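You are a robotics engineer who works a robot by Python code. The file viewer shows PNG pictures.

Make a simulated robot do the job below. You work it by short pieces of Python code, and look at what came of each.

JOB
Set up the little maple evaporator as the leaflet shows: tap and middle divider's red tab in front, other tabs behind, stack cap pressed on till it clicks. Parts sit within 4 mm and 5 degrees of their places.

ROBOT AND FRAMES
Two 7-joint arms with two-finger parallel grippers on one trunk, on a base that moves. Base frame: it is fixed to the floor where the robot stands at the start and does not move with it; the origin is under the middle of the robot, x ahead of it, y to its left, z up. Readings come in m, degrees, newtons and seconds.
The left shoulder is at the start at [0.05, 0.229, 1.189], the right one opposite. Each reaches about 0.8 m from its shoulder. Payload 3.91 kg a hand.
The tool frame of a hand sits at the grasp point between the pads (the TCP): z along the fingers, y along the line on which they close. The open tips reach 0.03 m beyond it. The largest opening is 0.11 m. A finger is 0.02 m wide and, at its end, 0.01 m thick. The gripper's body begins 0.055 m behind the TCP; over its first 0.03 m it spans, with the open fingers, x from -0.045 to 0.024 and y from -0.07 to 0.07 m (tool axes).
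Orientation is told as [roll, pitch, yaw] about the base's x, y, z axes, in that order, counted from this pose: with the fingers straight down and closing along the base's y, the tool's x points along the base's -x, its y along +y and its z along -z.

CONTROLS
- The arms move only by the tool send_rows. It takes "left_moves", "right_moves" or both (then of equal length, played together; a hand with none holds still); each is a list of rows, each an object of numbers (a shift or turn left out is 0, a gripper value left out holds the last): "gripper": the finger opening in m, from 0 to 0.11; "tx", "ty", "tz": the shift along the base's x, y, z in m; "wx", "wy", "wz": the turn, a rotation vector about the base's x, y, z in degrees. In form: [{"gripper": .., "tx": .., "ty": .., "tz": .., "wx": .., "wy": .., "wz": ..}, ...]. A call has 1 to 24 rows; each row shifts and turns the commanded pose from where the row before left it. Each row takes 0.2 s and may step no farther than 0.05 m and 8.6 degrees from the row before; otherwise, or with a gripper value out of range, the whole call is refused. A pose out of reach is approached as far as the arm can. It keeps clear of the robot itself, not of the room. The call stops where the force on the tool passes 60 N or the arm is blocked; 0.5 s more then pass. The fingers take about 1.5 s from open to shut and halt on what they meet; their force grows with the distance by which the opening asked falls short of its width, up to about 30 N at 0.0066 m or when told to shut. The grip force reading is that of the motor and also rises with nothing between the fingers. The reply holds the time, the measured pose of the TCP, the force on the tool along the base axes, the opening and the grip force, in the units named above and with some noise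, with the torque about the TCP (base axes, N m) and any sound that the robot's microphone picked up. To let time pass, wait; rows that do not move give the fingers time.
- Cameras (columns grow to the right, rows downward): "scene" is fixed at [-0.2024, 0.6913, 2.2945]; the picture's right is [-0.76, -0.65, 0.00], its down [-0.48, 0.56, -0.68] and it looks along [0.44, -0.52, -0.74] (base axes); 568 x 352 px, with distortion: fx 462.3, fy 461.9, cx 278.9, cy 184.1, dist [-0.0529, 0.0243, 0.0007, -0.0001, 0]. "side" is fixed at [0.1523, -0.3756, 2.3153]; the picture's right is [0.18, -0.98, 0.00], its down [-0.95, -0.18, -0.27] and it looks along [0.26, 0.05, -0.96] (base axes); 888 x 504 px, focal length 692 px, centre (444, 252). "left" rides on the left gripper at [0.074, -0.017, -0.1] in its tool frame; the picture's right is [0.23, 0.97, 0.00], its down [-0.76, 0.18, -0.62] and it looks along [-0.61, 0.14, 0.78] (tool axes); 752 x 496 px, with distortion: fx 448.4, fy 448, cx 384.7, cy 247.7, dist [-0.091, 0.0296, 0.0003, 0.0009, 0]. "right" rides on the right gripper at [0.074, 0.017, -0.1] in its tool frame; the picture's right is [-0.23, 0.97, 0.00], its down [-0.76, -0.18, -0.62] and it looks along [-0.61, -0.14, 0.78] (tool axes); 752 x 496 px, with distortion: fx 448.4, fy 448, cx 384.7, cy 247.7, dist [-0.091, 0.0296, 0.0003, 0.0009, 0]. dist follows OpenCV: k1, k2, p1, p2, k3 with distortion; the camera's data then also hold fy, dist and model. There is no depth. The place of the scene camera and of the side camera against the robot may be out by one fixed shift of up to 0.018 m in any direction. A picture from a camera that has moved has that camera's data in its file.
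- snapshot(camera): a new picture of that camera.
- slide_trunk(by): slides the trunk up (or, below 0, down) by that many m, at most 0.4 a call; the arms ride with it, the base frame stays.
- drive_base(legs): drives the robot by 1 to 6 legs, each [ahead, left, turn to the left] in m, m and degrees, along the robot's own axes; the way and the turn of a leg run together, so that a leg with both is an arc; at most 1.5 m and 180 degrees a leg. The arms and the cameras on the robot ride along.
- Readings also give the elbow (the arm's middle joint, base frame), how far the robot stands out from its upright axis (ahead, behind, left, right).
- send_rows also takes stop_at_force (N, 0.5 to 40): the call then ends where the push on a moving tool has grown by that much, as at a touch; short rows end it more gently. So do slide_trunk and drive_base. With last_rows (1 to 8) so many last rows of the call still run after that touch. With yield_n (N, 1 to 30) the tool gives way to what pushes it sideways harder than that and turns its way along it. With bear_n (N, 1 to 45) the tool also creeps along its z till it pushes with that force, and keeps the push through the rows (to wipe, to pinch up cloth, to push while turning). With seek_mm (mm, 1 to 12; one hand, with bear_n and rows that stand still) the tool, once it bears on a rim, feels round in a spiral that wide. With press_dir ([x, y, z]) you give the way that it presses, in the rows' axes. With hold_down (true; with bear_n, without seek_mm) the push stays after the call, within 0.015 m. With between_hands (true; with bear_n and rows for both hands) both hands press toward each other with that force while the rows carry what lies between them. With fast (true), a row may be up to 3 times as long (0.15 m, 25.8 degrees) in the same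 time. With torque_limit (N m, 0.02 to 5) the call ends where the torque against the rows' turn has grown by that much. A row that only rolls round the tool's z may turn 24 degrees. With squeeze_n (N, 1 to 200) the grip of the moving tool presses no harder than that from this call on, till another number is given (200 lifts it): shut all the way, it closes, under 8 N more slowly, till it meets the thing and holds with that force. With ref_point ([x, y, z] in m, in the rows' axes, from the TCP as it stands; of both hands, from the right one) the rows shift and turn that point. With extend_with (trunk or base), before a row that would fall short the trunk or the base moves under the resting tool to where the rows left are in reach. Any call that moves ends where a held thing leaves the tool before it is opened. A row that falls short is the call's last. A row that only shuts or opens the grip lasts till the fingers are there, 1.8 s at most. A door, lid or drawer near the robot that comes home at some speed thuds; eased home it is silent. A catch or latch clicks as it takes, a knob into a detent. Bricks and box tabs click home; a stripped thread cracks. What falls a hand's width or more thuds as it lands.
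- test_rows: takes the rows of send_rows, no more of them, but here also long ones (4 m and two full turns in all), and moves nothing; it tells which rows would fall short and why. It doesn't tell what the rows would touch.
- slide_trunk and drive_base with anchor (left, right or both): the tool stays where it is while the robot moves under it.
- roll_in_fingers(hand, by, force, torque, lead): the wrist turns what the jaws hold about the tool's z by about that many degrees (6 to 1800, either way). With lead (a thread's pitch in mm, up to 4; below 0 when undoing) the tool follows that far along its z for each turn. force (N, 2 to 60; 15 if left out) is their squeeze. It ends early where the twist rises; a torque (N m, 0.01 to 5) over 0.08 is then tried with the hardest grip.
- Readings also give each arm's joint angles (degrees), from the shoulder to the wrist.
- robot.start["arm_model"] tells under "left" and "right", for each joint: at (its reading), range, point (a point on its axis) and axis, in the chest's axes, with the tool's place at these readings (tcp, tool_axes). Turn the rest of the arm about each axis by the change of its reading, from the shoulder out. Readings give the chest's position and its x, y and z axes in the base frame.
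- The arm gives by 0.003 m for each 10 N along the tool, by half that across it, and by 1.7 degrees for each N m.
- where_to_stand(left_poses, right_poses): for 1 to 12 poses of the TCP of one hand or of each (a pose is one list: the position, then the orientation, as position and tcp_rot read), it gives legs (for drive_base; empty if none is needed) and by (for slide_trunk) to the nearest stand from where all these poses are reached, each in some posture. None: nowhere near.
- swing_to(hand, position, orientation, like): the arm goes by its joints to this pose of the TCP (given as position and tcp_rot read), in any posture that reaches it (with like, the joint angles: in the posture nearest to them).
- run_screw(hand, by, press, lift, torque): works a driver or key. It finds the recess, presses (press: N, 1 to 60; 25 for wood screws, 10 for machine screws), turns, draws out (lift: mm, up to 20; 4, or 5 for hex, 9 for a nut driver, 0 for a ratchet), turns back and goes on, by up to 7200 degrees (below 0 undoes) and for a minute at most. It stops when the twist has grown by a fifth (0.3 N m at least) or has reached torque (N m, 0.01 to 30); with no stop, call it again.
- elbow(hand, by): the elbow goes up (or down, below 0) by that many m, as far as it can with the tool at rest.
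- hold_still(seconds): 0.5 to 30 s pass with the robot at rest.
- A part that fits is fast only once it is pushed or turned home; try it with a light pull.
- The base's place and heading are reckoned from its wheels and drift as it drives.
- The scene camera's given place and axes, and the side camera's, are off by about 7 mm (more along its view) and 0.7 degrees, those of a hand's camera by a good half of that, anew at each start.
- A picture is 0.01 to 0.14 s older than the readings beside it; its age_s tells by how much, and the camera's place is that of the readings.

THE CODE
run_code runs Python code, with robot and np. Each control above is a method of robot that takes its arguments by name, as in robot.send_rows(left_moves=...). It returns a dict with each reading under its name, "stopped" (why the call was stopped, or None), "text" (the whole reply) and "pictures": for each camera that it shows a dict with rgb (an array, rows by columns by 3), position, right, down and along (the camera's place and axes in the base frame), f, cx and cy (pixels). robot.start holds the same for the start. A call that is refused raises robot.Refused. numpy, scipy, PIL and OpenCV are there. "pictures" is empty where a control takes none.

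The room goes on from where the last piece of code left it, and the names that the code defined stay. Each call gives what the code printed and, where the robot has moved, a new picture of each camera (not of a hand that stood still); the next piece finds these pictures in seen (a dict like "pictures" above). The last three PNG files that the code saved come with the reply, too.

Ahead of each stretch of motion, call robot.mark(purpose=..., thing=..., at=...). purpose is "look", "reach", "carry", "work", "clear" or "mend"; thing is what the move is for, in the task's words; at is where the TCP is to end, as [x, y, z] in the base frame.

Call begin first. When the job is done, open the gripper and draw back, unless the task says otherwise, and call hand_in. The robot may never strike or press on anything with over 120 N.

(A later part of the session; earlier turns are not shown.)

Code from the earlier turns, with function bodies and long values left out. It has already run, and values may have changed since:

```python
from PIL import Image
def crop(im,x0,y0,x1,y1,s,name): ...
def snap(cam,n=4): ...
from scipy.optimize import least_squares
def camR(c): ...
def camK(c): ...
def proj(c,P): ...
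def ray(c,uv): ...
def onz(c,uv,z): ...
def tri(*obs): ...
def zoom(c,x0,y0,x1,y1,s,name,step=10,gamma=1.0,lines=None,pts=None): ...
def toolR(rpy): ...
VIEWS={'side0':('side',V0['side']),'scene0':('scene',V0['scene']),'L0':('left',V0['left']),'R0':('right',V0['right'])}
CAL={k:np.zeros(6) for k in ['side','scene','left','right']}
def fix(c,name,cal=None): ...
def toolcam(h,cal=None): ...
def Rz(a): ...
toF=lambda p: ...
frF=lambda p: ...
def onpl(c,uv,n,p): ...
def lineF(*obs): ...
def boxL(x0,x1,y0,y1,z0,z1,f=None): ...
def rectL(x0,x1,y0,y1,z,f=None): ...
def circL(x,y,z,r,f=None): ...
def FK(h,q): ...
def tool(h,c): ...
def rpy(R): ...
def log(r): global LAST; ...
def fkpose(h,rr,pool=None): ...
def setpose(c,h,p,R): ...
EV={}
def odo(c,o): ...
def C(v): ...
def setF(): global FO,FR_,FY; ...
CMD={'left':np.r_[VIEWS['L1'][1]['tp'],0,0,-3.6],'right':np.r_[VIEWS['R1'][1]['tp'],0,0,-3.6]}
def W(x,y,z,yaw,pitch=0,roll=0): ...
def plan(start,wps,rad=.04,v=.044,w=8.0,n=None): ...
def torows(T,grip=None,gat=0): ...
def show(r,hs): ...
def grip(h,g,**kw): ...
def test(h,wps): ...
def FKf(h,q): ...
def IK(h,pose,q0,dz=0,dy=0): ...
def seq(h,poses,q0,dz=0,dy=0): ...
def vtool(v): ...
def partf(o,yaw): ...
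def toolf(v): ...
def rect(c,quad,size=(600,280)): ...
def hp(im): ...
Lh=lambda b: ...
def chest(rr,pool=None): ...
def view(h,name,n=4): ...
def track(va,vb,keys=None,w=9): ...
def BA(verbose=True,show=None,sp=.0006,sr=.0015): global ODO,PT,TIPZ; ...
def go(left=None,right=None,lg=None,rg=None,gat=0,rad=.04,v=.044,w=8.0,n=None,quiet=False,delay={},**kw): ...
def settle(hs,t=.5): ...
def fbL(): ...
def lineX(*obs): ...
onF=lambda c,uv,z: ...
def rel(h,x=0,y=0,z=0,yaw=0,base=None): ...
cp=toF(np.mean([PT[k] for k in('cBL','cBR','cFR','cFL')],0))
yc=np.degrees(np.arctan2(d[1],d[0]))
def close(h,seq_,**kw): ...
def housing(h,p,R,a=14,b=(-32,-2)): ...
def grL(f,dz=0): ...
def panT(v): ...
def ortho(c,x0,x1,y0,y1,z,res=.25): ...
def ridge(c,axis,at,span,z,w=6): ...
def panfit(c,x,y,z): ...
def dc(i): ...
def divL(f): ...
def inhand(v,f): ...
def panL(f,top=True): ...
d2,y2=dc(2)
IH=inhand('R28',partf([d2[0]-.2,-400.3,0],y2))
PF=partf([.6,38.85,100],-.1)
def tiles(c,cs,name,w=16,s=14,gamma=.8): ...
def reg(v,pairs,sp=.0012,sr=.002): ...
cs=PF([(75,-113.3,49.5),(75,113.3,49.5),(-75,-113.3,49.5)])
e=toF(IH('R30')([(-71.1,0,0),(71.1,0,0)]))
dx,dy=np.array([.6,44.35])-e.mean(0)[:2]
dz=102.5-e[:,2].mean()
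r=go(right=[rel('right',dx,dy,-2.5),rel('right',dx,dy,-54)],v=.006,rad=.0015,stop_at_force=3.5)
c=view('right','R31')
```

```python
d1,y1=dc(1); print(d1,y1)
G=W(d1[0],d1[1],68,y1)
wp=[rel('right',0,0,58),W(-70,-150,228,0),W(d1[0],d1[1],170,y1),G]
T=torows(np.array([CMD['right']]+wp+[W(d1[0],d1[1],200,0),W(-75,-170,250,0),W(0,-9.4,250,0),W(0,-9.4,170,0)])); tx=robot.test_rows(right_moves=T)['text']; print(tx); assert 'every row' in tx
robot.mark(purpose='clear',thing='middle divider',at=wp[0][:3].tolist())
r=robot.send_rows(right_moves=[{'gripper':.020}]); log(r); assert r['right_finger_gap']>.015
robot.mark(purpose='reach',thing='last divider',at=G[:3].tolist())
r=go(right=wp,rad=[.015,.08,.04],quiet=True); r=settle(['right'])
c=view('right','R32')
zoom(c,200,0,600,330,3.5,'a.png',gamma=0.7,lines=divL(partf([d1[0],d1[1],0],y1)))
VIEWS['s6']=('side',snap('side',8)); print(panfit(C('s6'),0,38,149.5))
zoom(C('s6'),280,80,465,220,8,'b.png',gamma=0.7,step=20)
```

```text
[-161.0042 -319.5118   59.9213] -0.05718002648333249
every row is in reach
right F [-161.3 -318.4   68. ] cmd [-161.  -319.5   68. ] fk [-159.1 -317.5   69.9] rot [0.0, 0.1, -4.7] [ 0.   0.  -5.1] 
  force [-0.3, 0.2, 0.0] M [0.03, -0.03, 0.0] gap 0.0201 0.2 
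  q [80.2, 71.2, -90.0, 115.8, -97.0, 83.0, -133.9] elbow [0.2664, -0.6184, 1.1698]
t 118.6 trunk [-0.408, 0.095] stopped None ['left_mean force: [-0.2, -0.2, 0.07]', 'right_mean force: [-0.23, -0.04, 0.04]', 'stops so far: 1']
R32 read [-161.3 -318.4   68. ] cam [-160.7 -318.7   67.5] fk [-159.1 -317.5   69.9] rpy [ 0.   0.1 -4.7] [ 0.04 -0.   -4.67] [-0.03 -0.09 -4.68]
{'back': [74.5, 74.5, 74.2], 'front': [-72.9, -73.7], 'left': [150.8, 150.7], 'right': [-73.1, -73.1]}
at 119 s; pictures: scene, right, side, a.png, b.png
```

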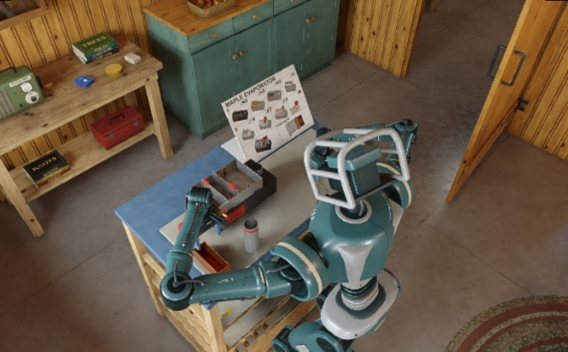

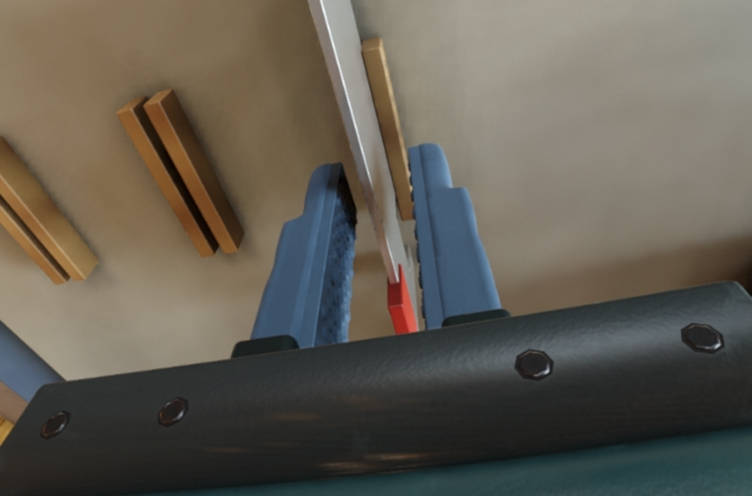

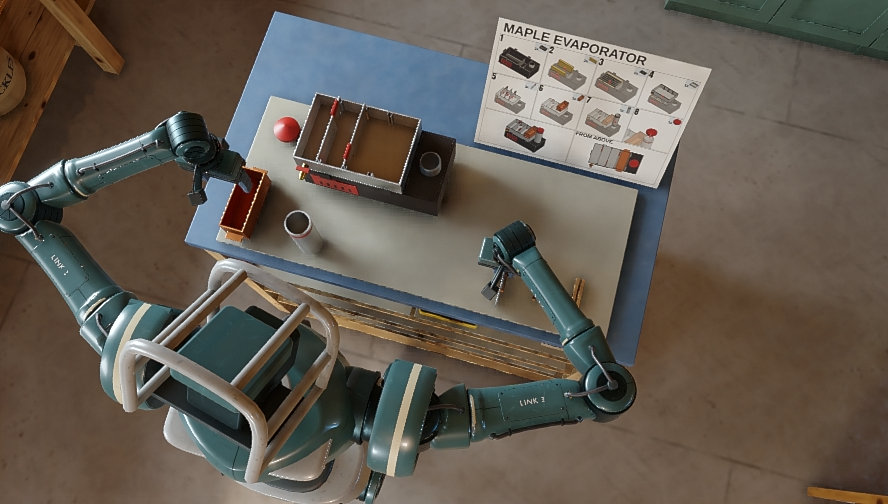

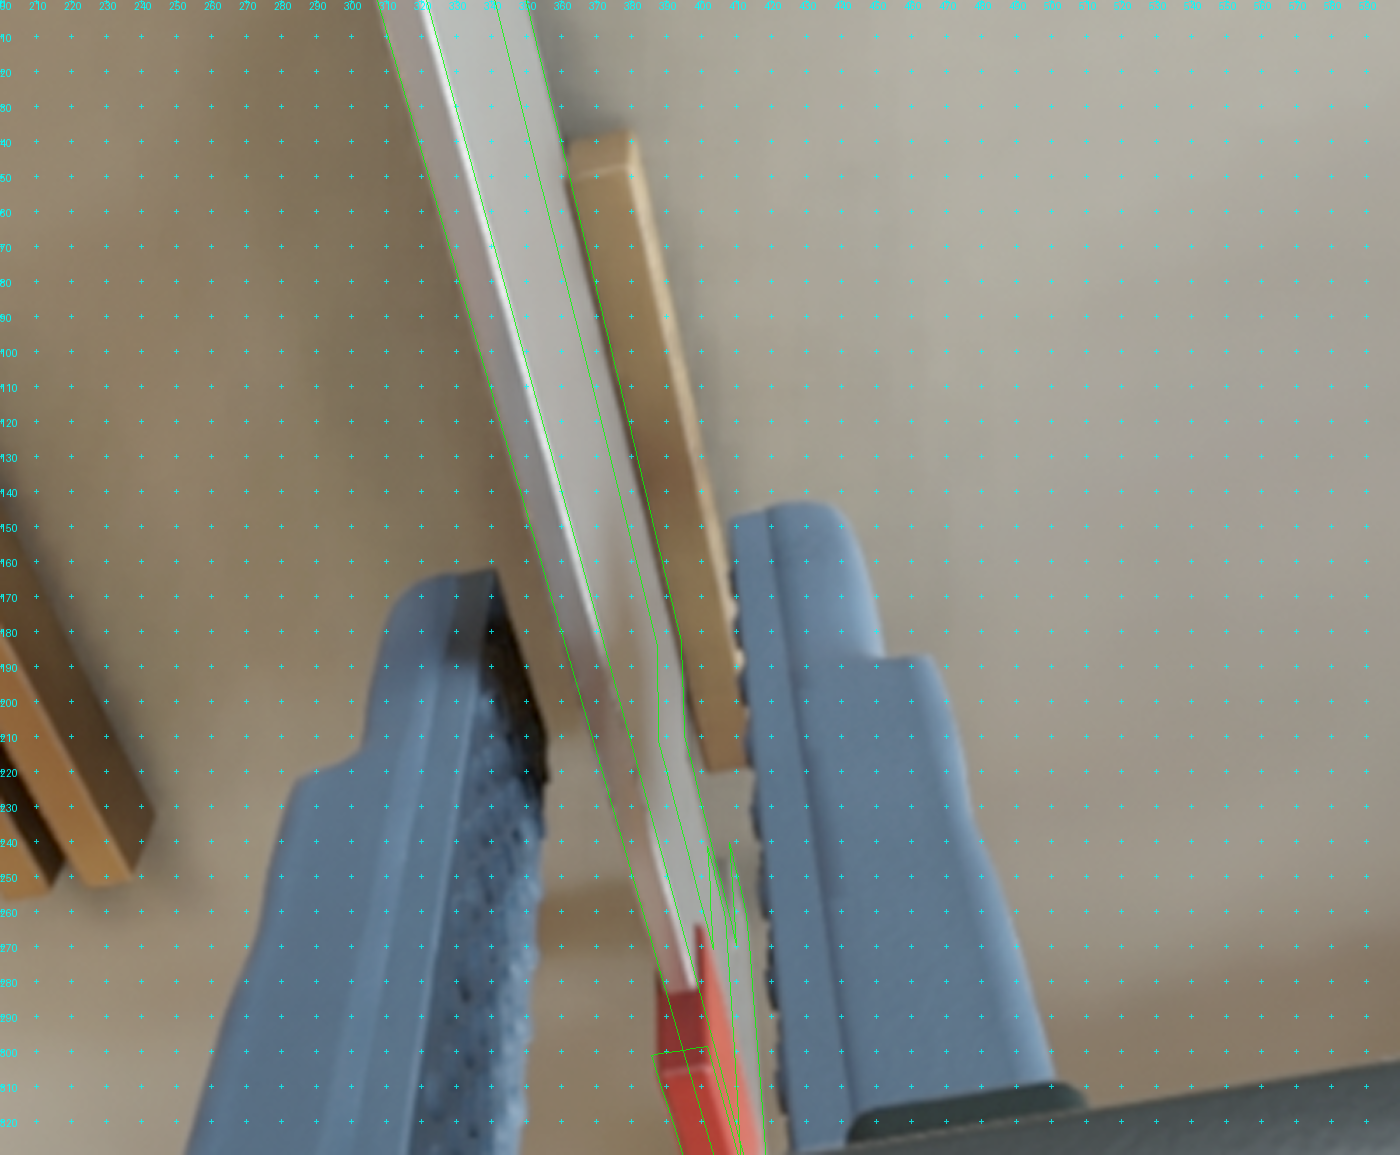

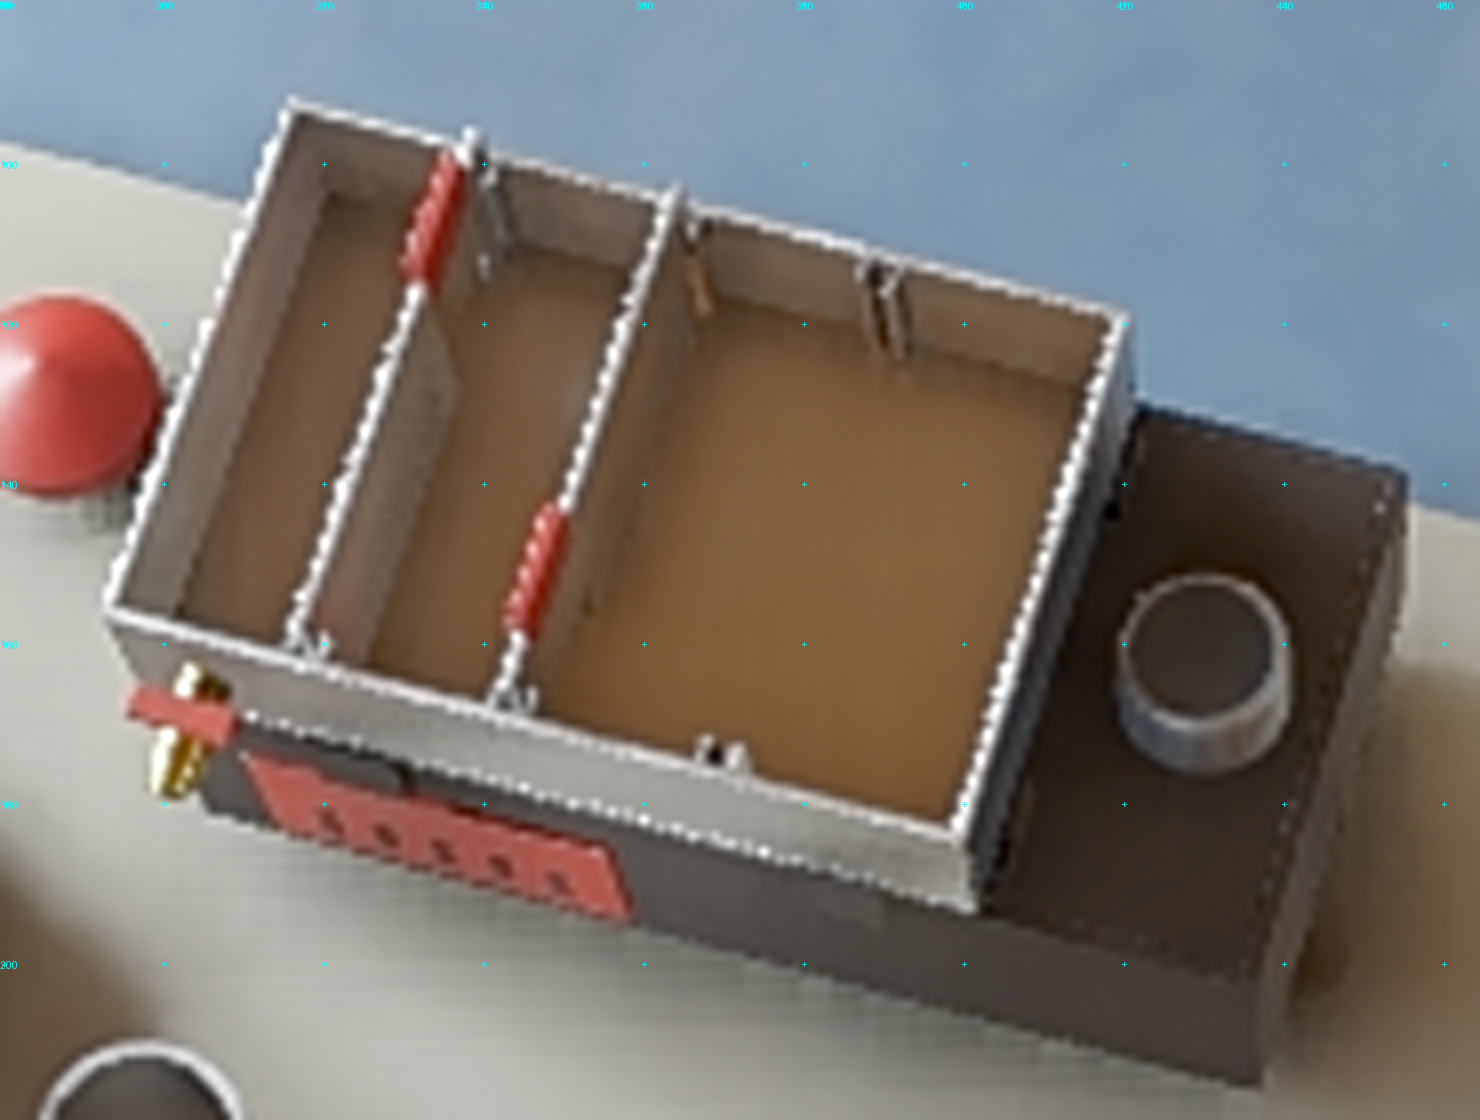

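```python
import inspect
go(right=[rel('right',0,-1.3,0)],rg=.008)
close('right',[.0045,0.0])
c=view('right','R33')
Image.fromarray(c['rgb']).save('a.png')
```

```text
right F [-161.5 -318.3   67.9] cmd [-161.  -320.8   68. ] fk [-160.8 -319.3   69.6] rot [0.0, 0.1, -4.7] [ 0.   0.  -5.1] 
  force [0.7, 0.1, 0.5] M [-0.01, 0.01, 0.01] gap 0.0082 0.1 
  q [80.1, 71.6, -90.0, 116.0, -97.0, 83.0, -134.0] elbow [0.2653, -0.6187, 1.1667]
t 119.3 trunk [-0.408, 0.095] stopped None ["right joints allow a turn about the tool's z of: [300.0, -30.0]", 'stops so far: 1']
right F [-161.  -318.6   67.9] cmd [-161.  -320.8   68. ] fk [-160.7 -319.5   69.5] rot [0.0, 0.1, -4.7] [ 0.   0.  -5.1] 
  force [0.2, 0.3, 0.4] M [0.03, -0.02, -0.03] gap 0.0022 29.8 
  q [80.1, 71.6, -90.0, 115.9, -96.9, 83.0, -134.1] elbow [0.2653, -0.6187, 1.1667]
t 120.5 trunk [-0.408, 0.095] stopped None ['left_mean force: [0.0, -0.13, -0.08]', 'right_mean force: [0.0, 0.08, -0.09]', "right joints allow a turn about the tool's z of: [300.0, -30.0]", 'stops so far: 1']
R33 read [-161.  -318.6   67.9] cam [-162.1 -320.4   68.1] fk [-160.7 -319.5   69.5] rpy [ 0.   0.1 -4.7] [-0.03  0.08 -4.76] [-0.01  0.08 -4.79]
at 121 s; pictures: scene, right, side, a.png
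```

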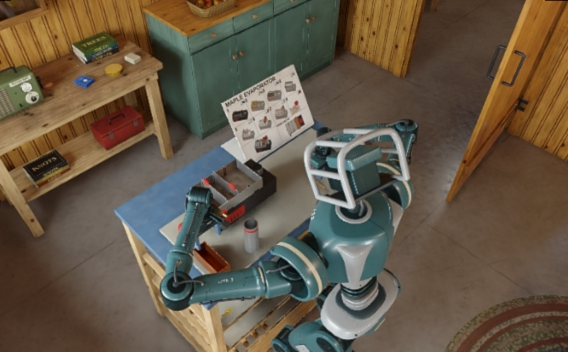

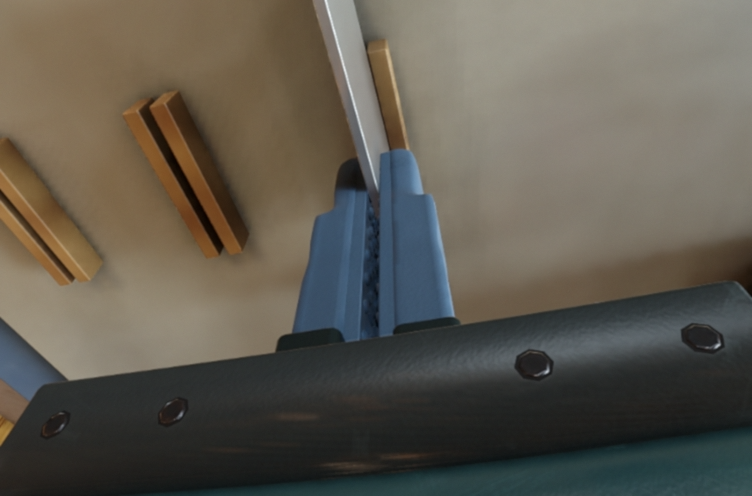

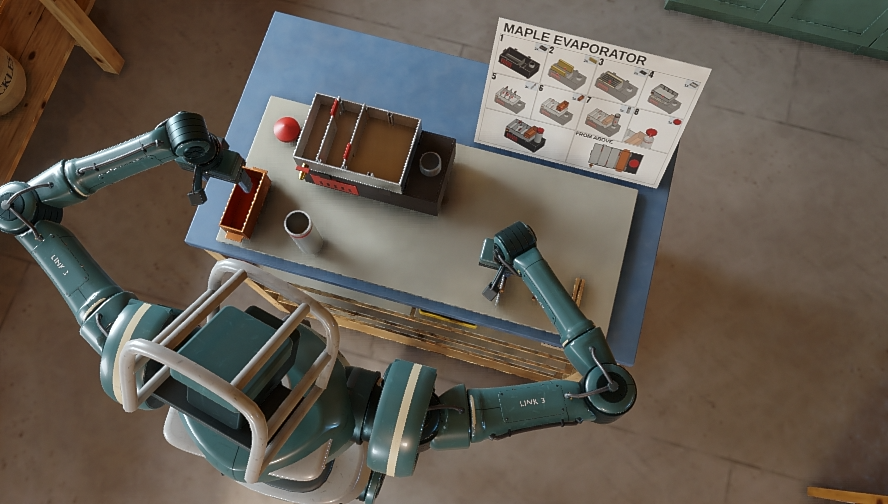

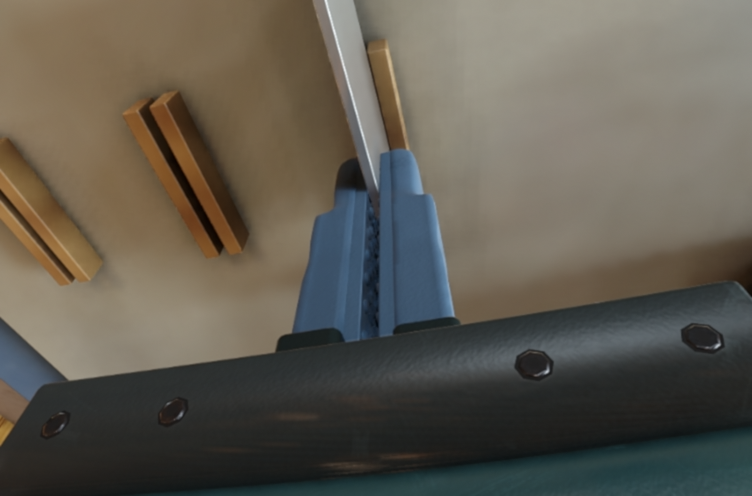

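```python
pt_=toF(vtool('R33')[0]); print(pt_, rpy(vtool('R33')[1]), toF(vtool('R32')[0]))
IH=inhand('R33',partf([-160.7,pt_[1],0],rpy(vtool('R33')[1])[2]-FY))
tgt=W(0.6,-9.6,224,-0.3)
robot.mark(purpose='carry',thing='last divider',at=list(W(0.6,-9.6,171,-0.1)[:3]))
go(right=[rel('right',0,0,125),W(-75,-170,250,0),W(0.6,-9.6,250,-0.3),tgt],rad=.03)
settle(['right'])
c=view('right','R34')
zoom(c,0,0,752,400,2,'a.png',step=50,lines=panL(PF)+divL(IH('R34')))
VIEWS['s7']=('side',snap('side',8))
zoom(C('s7'),280,70,470,230,6,'b.png',step=20,lines=panL(PF)+divL(IH('R34')))
```

```text
[-161.1152 -319.5238   68.5197] [-0.0098  0.0897 -4.738 ] [-160.0662 -318.042    68.4911]
right F [ -1.6  -9.1 223.8] cmd [  0.6  -9.6 224. ] fk [  1.4  -8.  223.5] rot [-0.3, -0.2, -5.2] [ 0.   0.  -5.3] 
  force [-0.7, -0.8, -0.8] M [-0.01, 0.0, 0.0] gap 0.0022 30.3 
  q [98.5, 3.9, -84.7, 54.1, -86.8, 99.7, -127.6] elbow [0.4744, -0.3421, 1.233]
t 123.5 trunk [-0.408, 0.095] stopped None ["right joints allow a turn about the tool's z of: [300.0, -40.0]", 'stops so far: 1']
right F [ -1.4  -9.4 223.6] cmd [  0.6  -9.6 224. ] fk [  1.8  -8.8 223.6] rot [-0.3, -0.2, -5.2] [ 0.   0.  -5.3] 
  force [0.2, 0.5, -0.7] M [-0.04, -0.03, -0.01] gap 0.0022 30.1 
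  q [98.5, 4.0, -84.7, 54.1, -86.8, 99.7, -127.6] elbow [0.4725, -0.3414, 1.2322]
t 124.0 trunk [-0.408, 0.095] stopped None ['left_mean force: [0.19, 0.01, -0.22]', 'right_mean force: [0.33, -0.21, -0.61]', 'stops so far: 1']
R34 read [ -1.4  -9.4 223.6] cam [  1.2  -9.2 222.3] fk [  1.8  -8.8 223.6] rpy [-0.3 -0.2 -5.2] [-0.13 -0.21 -5.23] [-0.15 -0.23 -5.27]
at 124 s; pictures: scene, right, side, a.png, b.png
```

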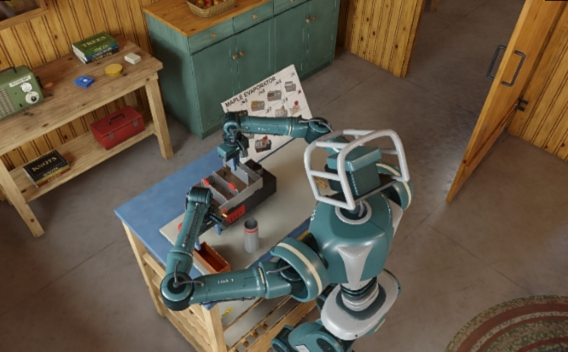

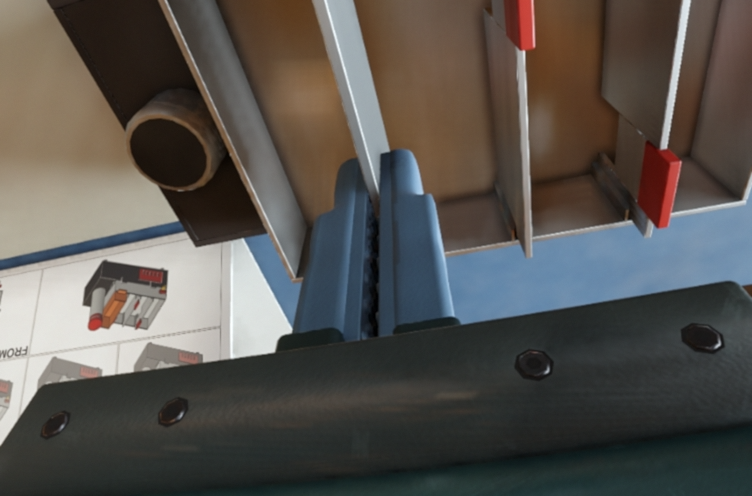

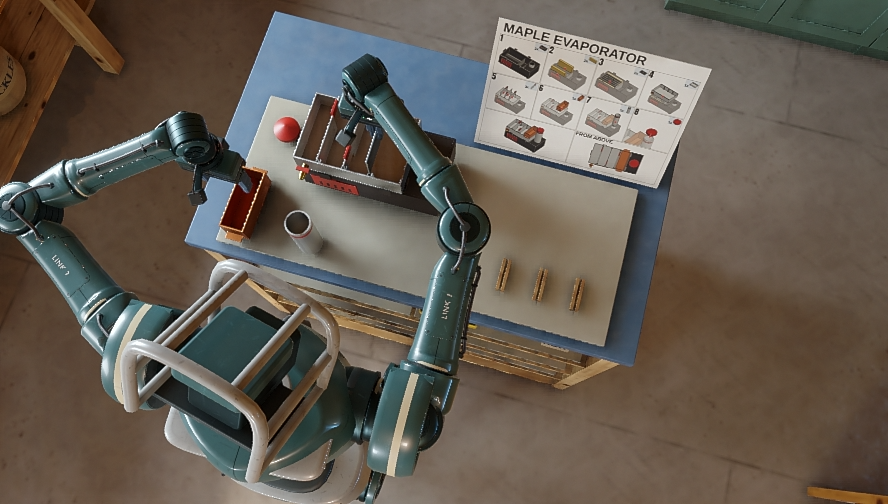

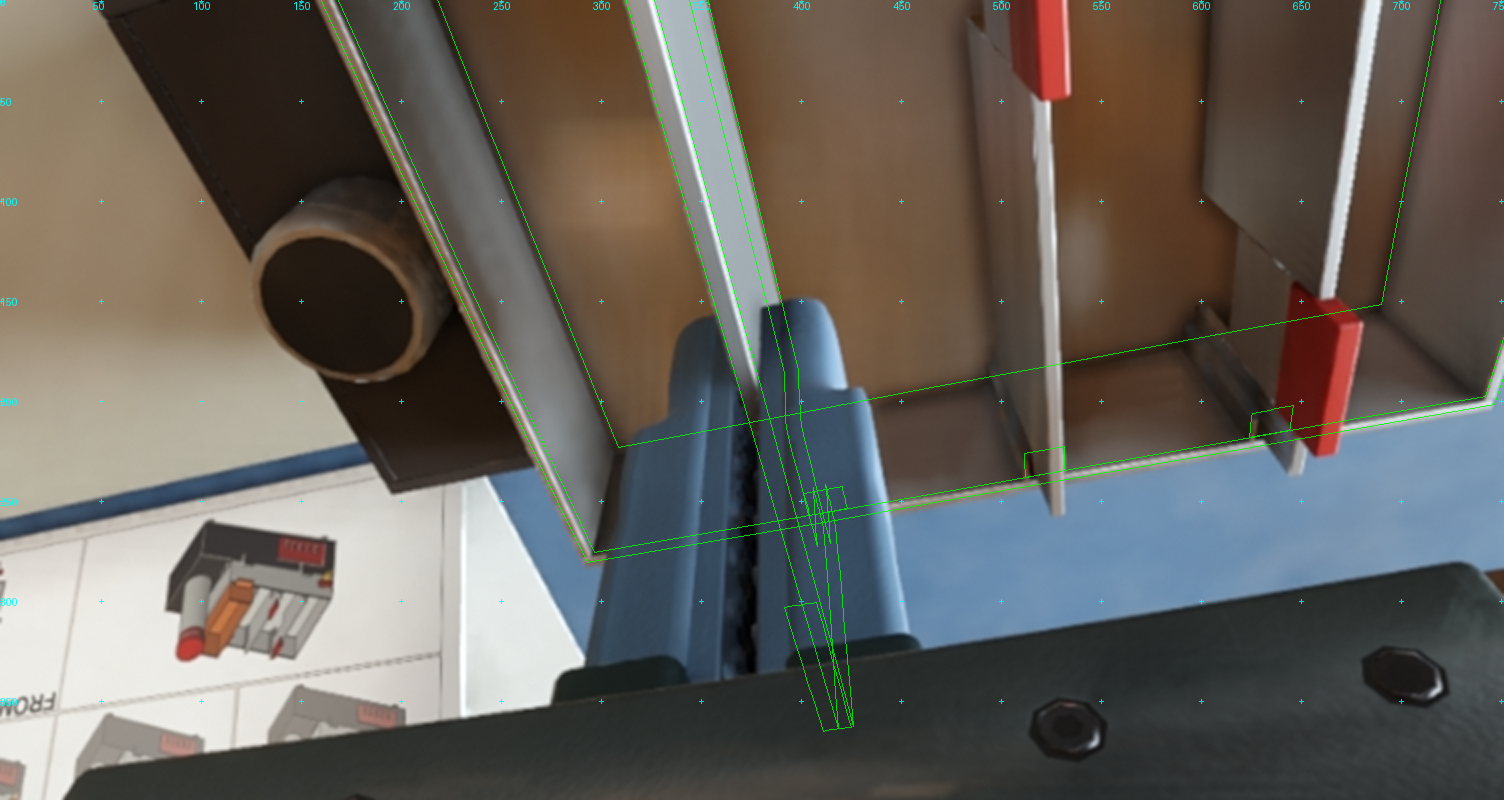

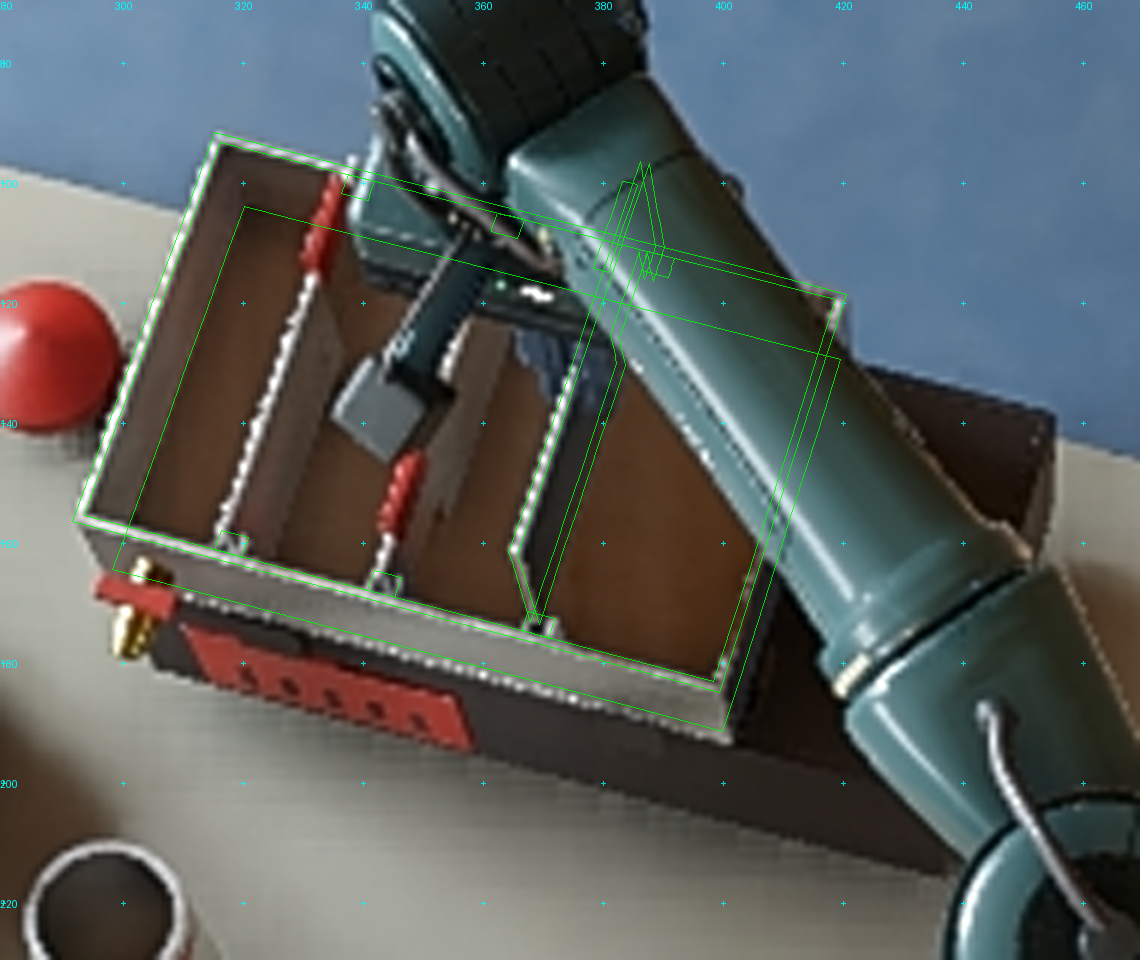

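```python
print(toF(IH('R34')([(-71.1,0,0),(71.1,0,0),(-71.1,0,60),(71.1,0,60)])).round(1))
print(toF(PF([(-72,-48.3,49.5),(72,-48.3,49.5)])).round(1))
c=C('R34')
pp=PF([(73.5,-111.8,49.5),(73.5,111.8,49.5),(72,110.3,2.5),(-10,-111.8,49.5)])
u=proj(c,pp); print(u.round(1))
tiles(c,u,'a.png')
zoom(C('s7'),350,145,390,185,22,'b.png',step=10,lines=divL(IH('R34'))[:2])
zoom(C('s7'),350,145,390,185,22,'c.png',step=10)
```

```text
[[-69.5  -9.  154.3]
 [ 72.7  -9.6 155. ]
 [-69.8  -8.8 214.3]
 [ 72.4  -9.4 215. ]]
[[-71.5  -9.3 149.5]
 [ 72.5  -9.6 149.5]]
[[295.1 278.5]
 [744.6 199.6]
 [690.  151.8]
 [226.6 134.2]]
at 124 s; pictures: a.png, b.png, c.png
```

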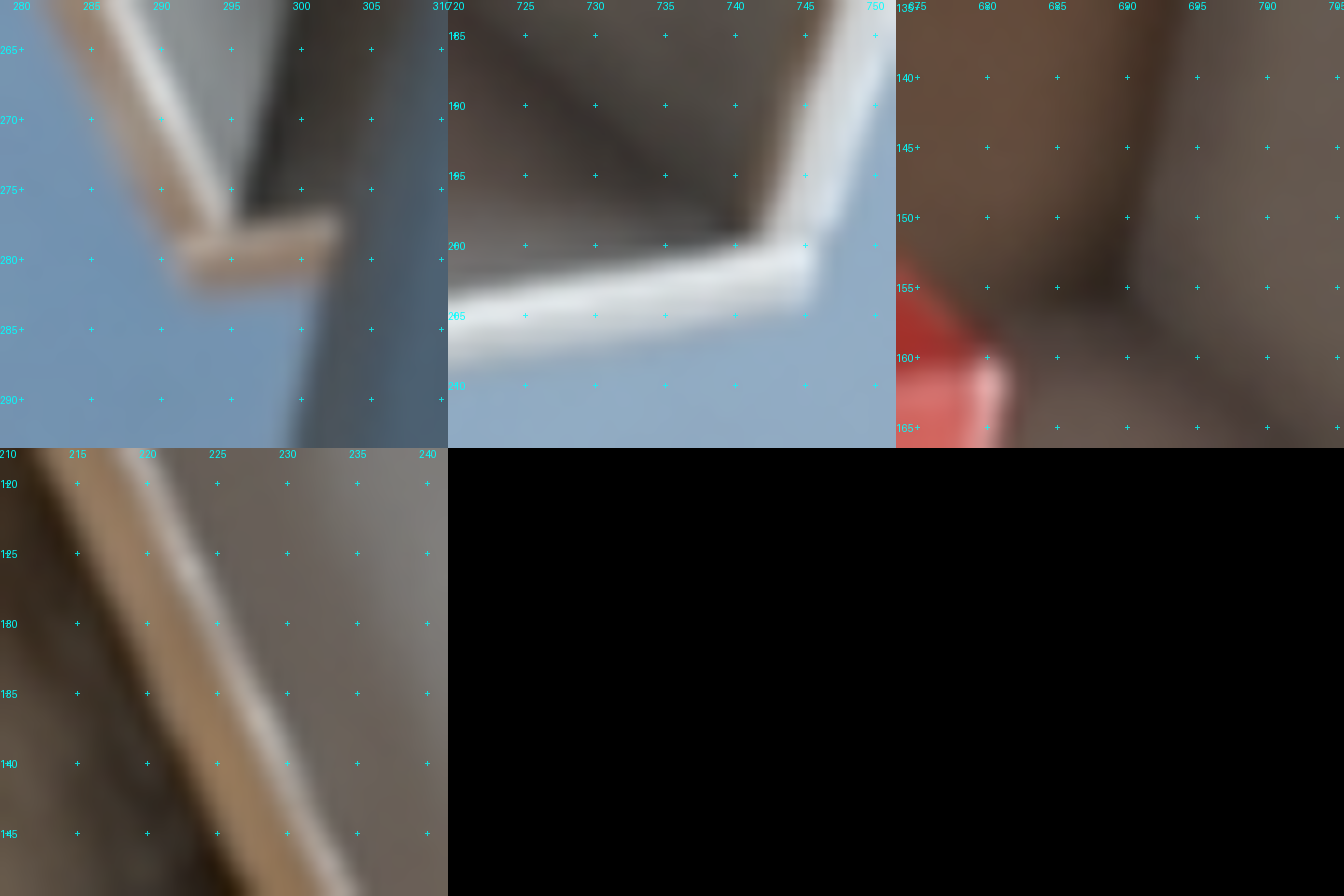

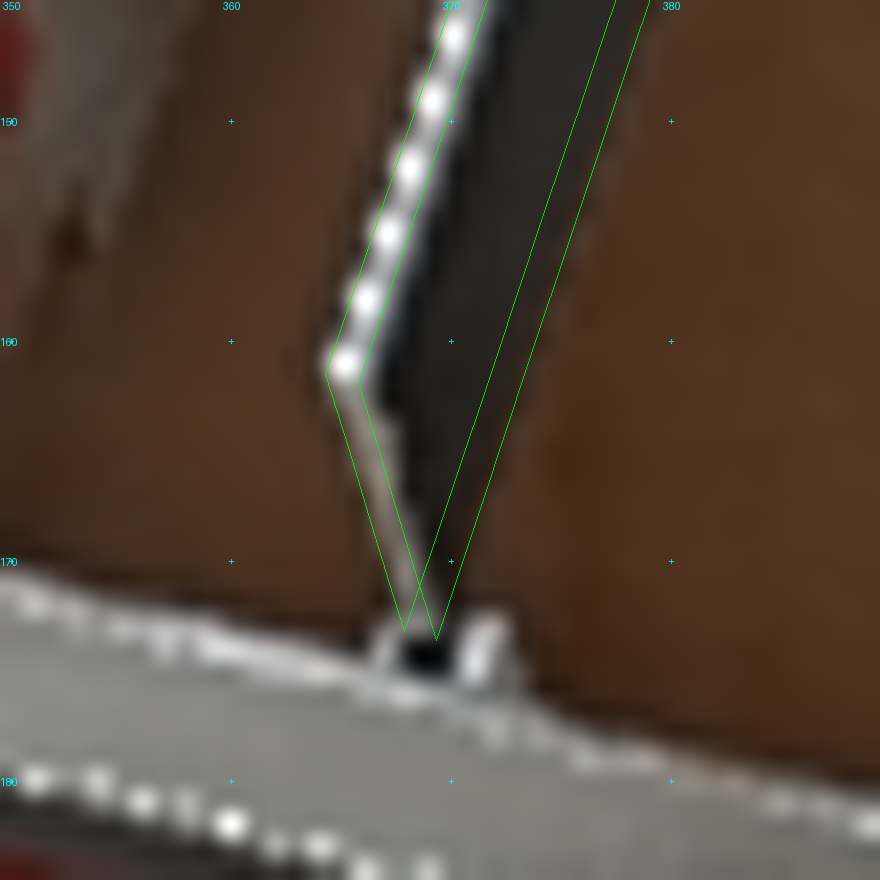

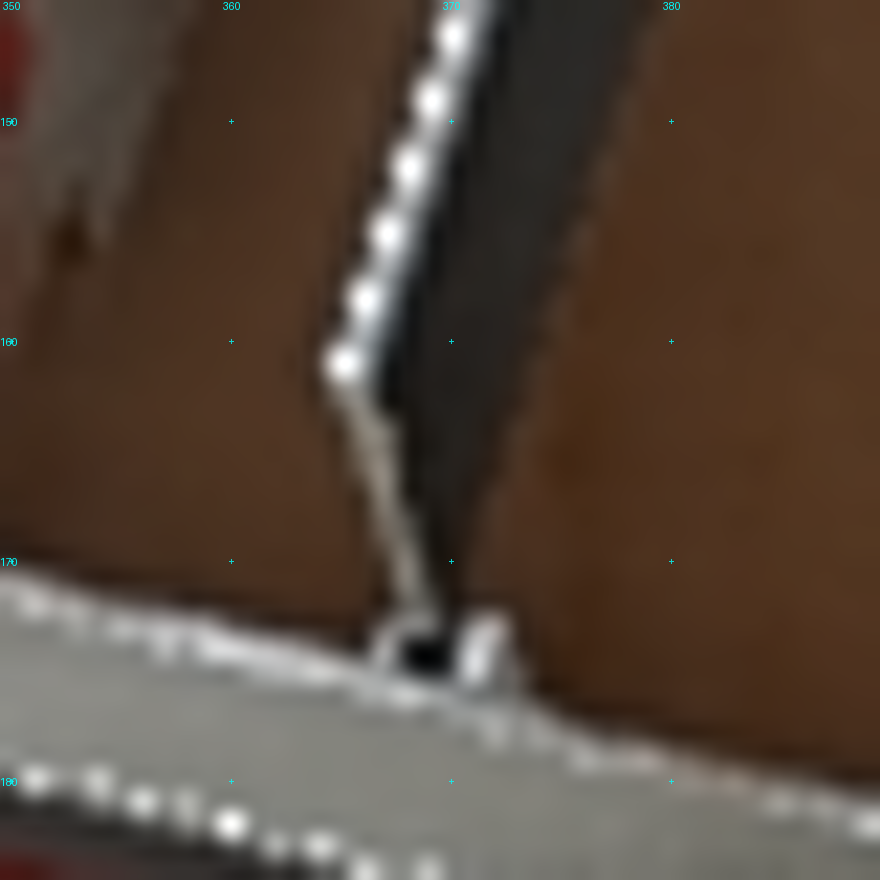

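```python
reg('R34',list(zip(pp,[(293.6,280.0),(744.2,202),(689.5,155.5),(225.7,135.6)])))
print(toF(IH('R34')([(-71.1,0,0),(71.1,0,0)])).round(1))
r=go(right=[rel('right',-.7,-.4,-2.5),rel('right',-.7,-.4,-54)],v=.006,rad=.001,stop_at_force=3.5)
c=view('right','R35')
print(toF(IH('R35')([(-71.1,0,0),(71.1,0,0)])).round(1))
```

```text
R34 resid [ 0.4  0.1 -0.2  0.5  0.1 -1.2 -0.1  0.2] tool [  0.5  -8.6 222.4] [-0.26 -0.12 -5.08]
[[-70.   -8.8 153.7]
 [ 72.2  -9.  154.2]]
right F [ -1.4  -7.9 171.5] cmd [ -0.6  -8.1 171.8] fk [  0.2  -8.3 172. ] rot [-0.2, -0.1, -5.2] [-0.2 -0.1 -5.2] 
  force [0.2, -0.4, 1.4] M [0.01, 0.08, 0.0] gap 0.0022 29.8 
  q [93.7, 5.4, -86.7, 57.6, -89.0, 95.1, -126.1] elbow [0.4784, -0.3534, 1.2059]
t 127.2 trunk [-0.405, 0.098] stopped stopped in row 11 (right hand): the force on the tool changed by as much as was asked; the commanded pose now lies on the row's line, as far along as the tool got ["right joints allow a turn about the tool's z of: [300.0, -40.0]", 'stops so far: 1', "stopped in row 11 (right hand): the force on the tool changed by as much as was asked; the commanded pose now lies on the row's line, as far along as the tool got"]
R35 read [ -1.4  -7.9 171.5] cam [ -1.1 -10.2 171.2] fk [  0.2  -8.3 172. ] rpy [-0.2 -0.1 -5.2] [-0.12 -0.04 -5.3 ] [-0.13 -0.1  -5.17]
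[[-71.   -8.6 102.8]
 [ 71.2  -9.1 103.3]]
at 127 s; pictures: scene, right, side
```

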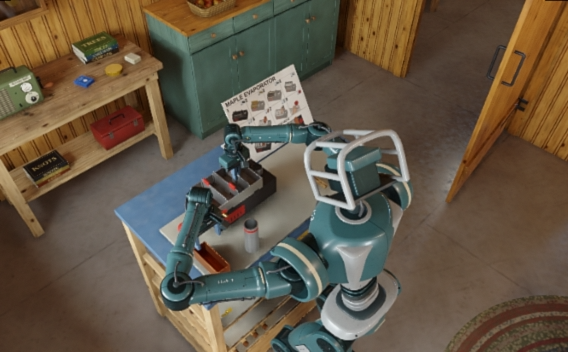

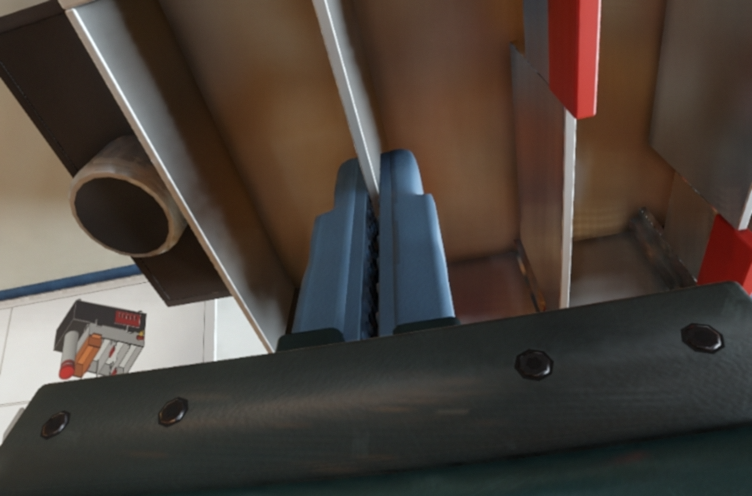

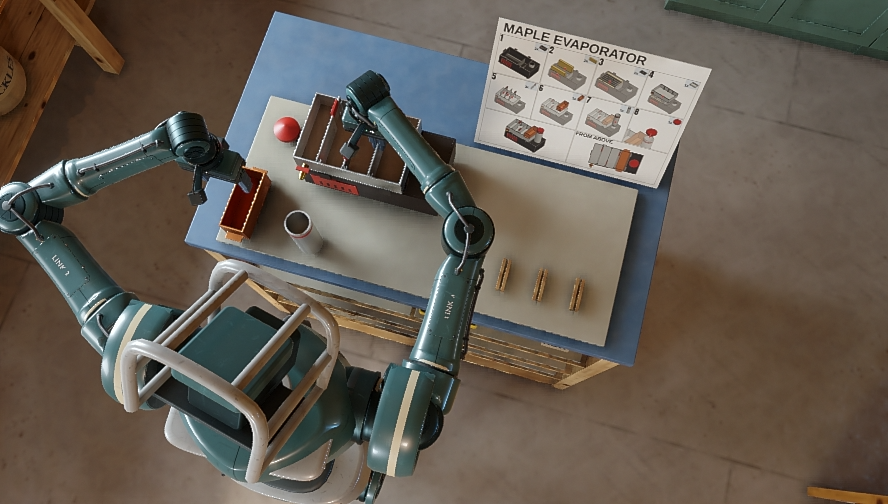

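```python
print(list(VIEWS.keys()))
c=view('left','L20')
CF=partf([cp[0],cp[1],0],yc)
zoom(c,0,0,752,496,2,'a.png',step=50,lines=boxL(-70,70,-26.5,26.5,0,57,CF),gamma=.8)
zoom(C('s7'),200,150,290,255,10,'b.png',step=10,lines=boxL(-70,70,-26.5,26.5,0,57,CF),gamma=.8)
zoom(C('s7'),470,10,720,195,6,'c.png',step=500)
```

```text
['side0', 'scene0', 'L0', 'R0', 'L1', 'R1', 'side1', 'L2', 'L3', 'R2', 'side2', 'scene2', 'L4', 'R3', 'L5', 'R4', 'R5', 'R6', 'L6', 'L7', 'R7', 'L8', 'R8', 'L9', 'R9', 'L10', 'R10', 's3', 'L11', 's4', 'L12', 'R11', 'L13', 'R12', 'R13', 'L14', 'R14', 'R15', 'R16', 'R17', 'R18', 'R19', 's5', 'R20', 'R21', 'R22', 'L15', 'R23', 'R24', 's6', 'R25', 'R26', 's7', 'R27', 'R28', 'R29', 'R30', 'R31', 'R32', 'R33', 'R34', 'R35']
L20 read [-161.4  255.1  182.8] cam [-161.6  254.7  182.8] fk [-159.9  255.9  183.8] rpy [ 0.1  0.  -5.4] [ 0.09 -0.05 -5.44] [ 0.13 -0.07 -5.41]
at 127 s; pictures: a.png, b.png, c.png
```

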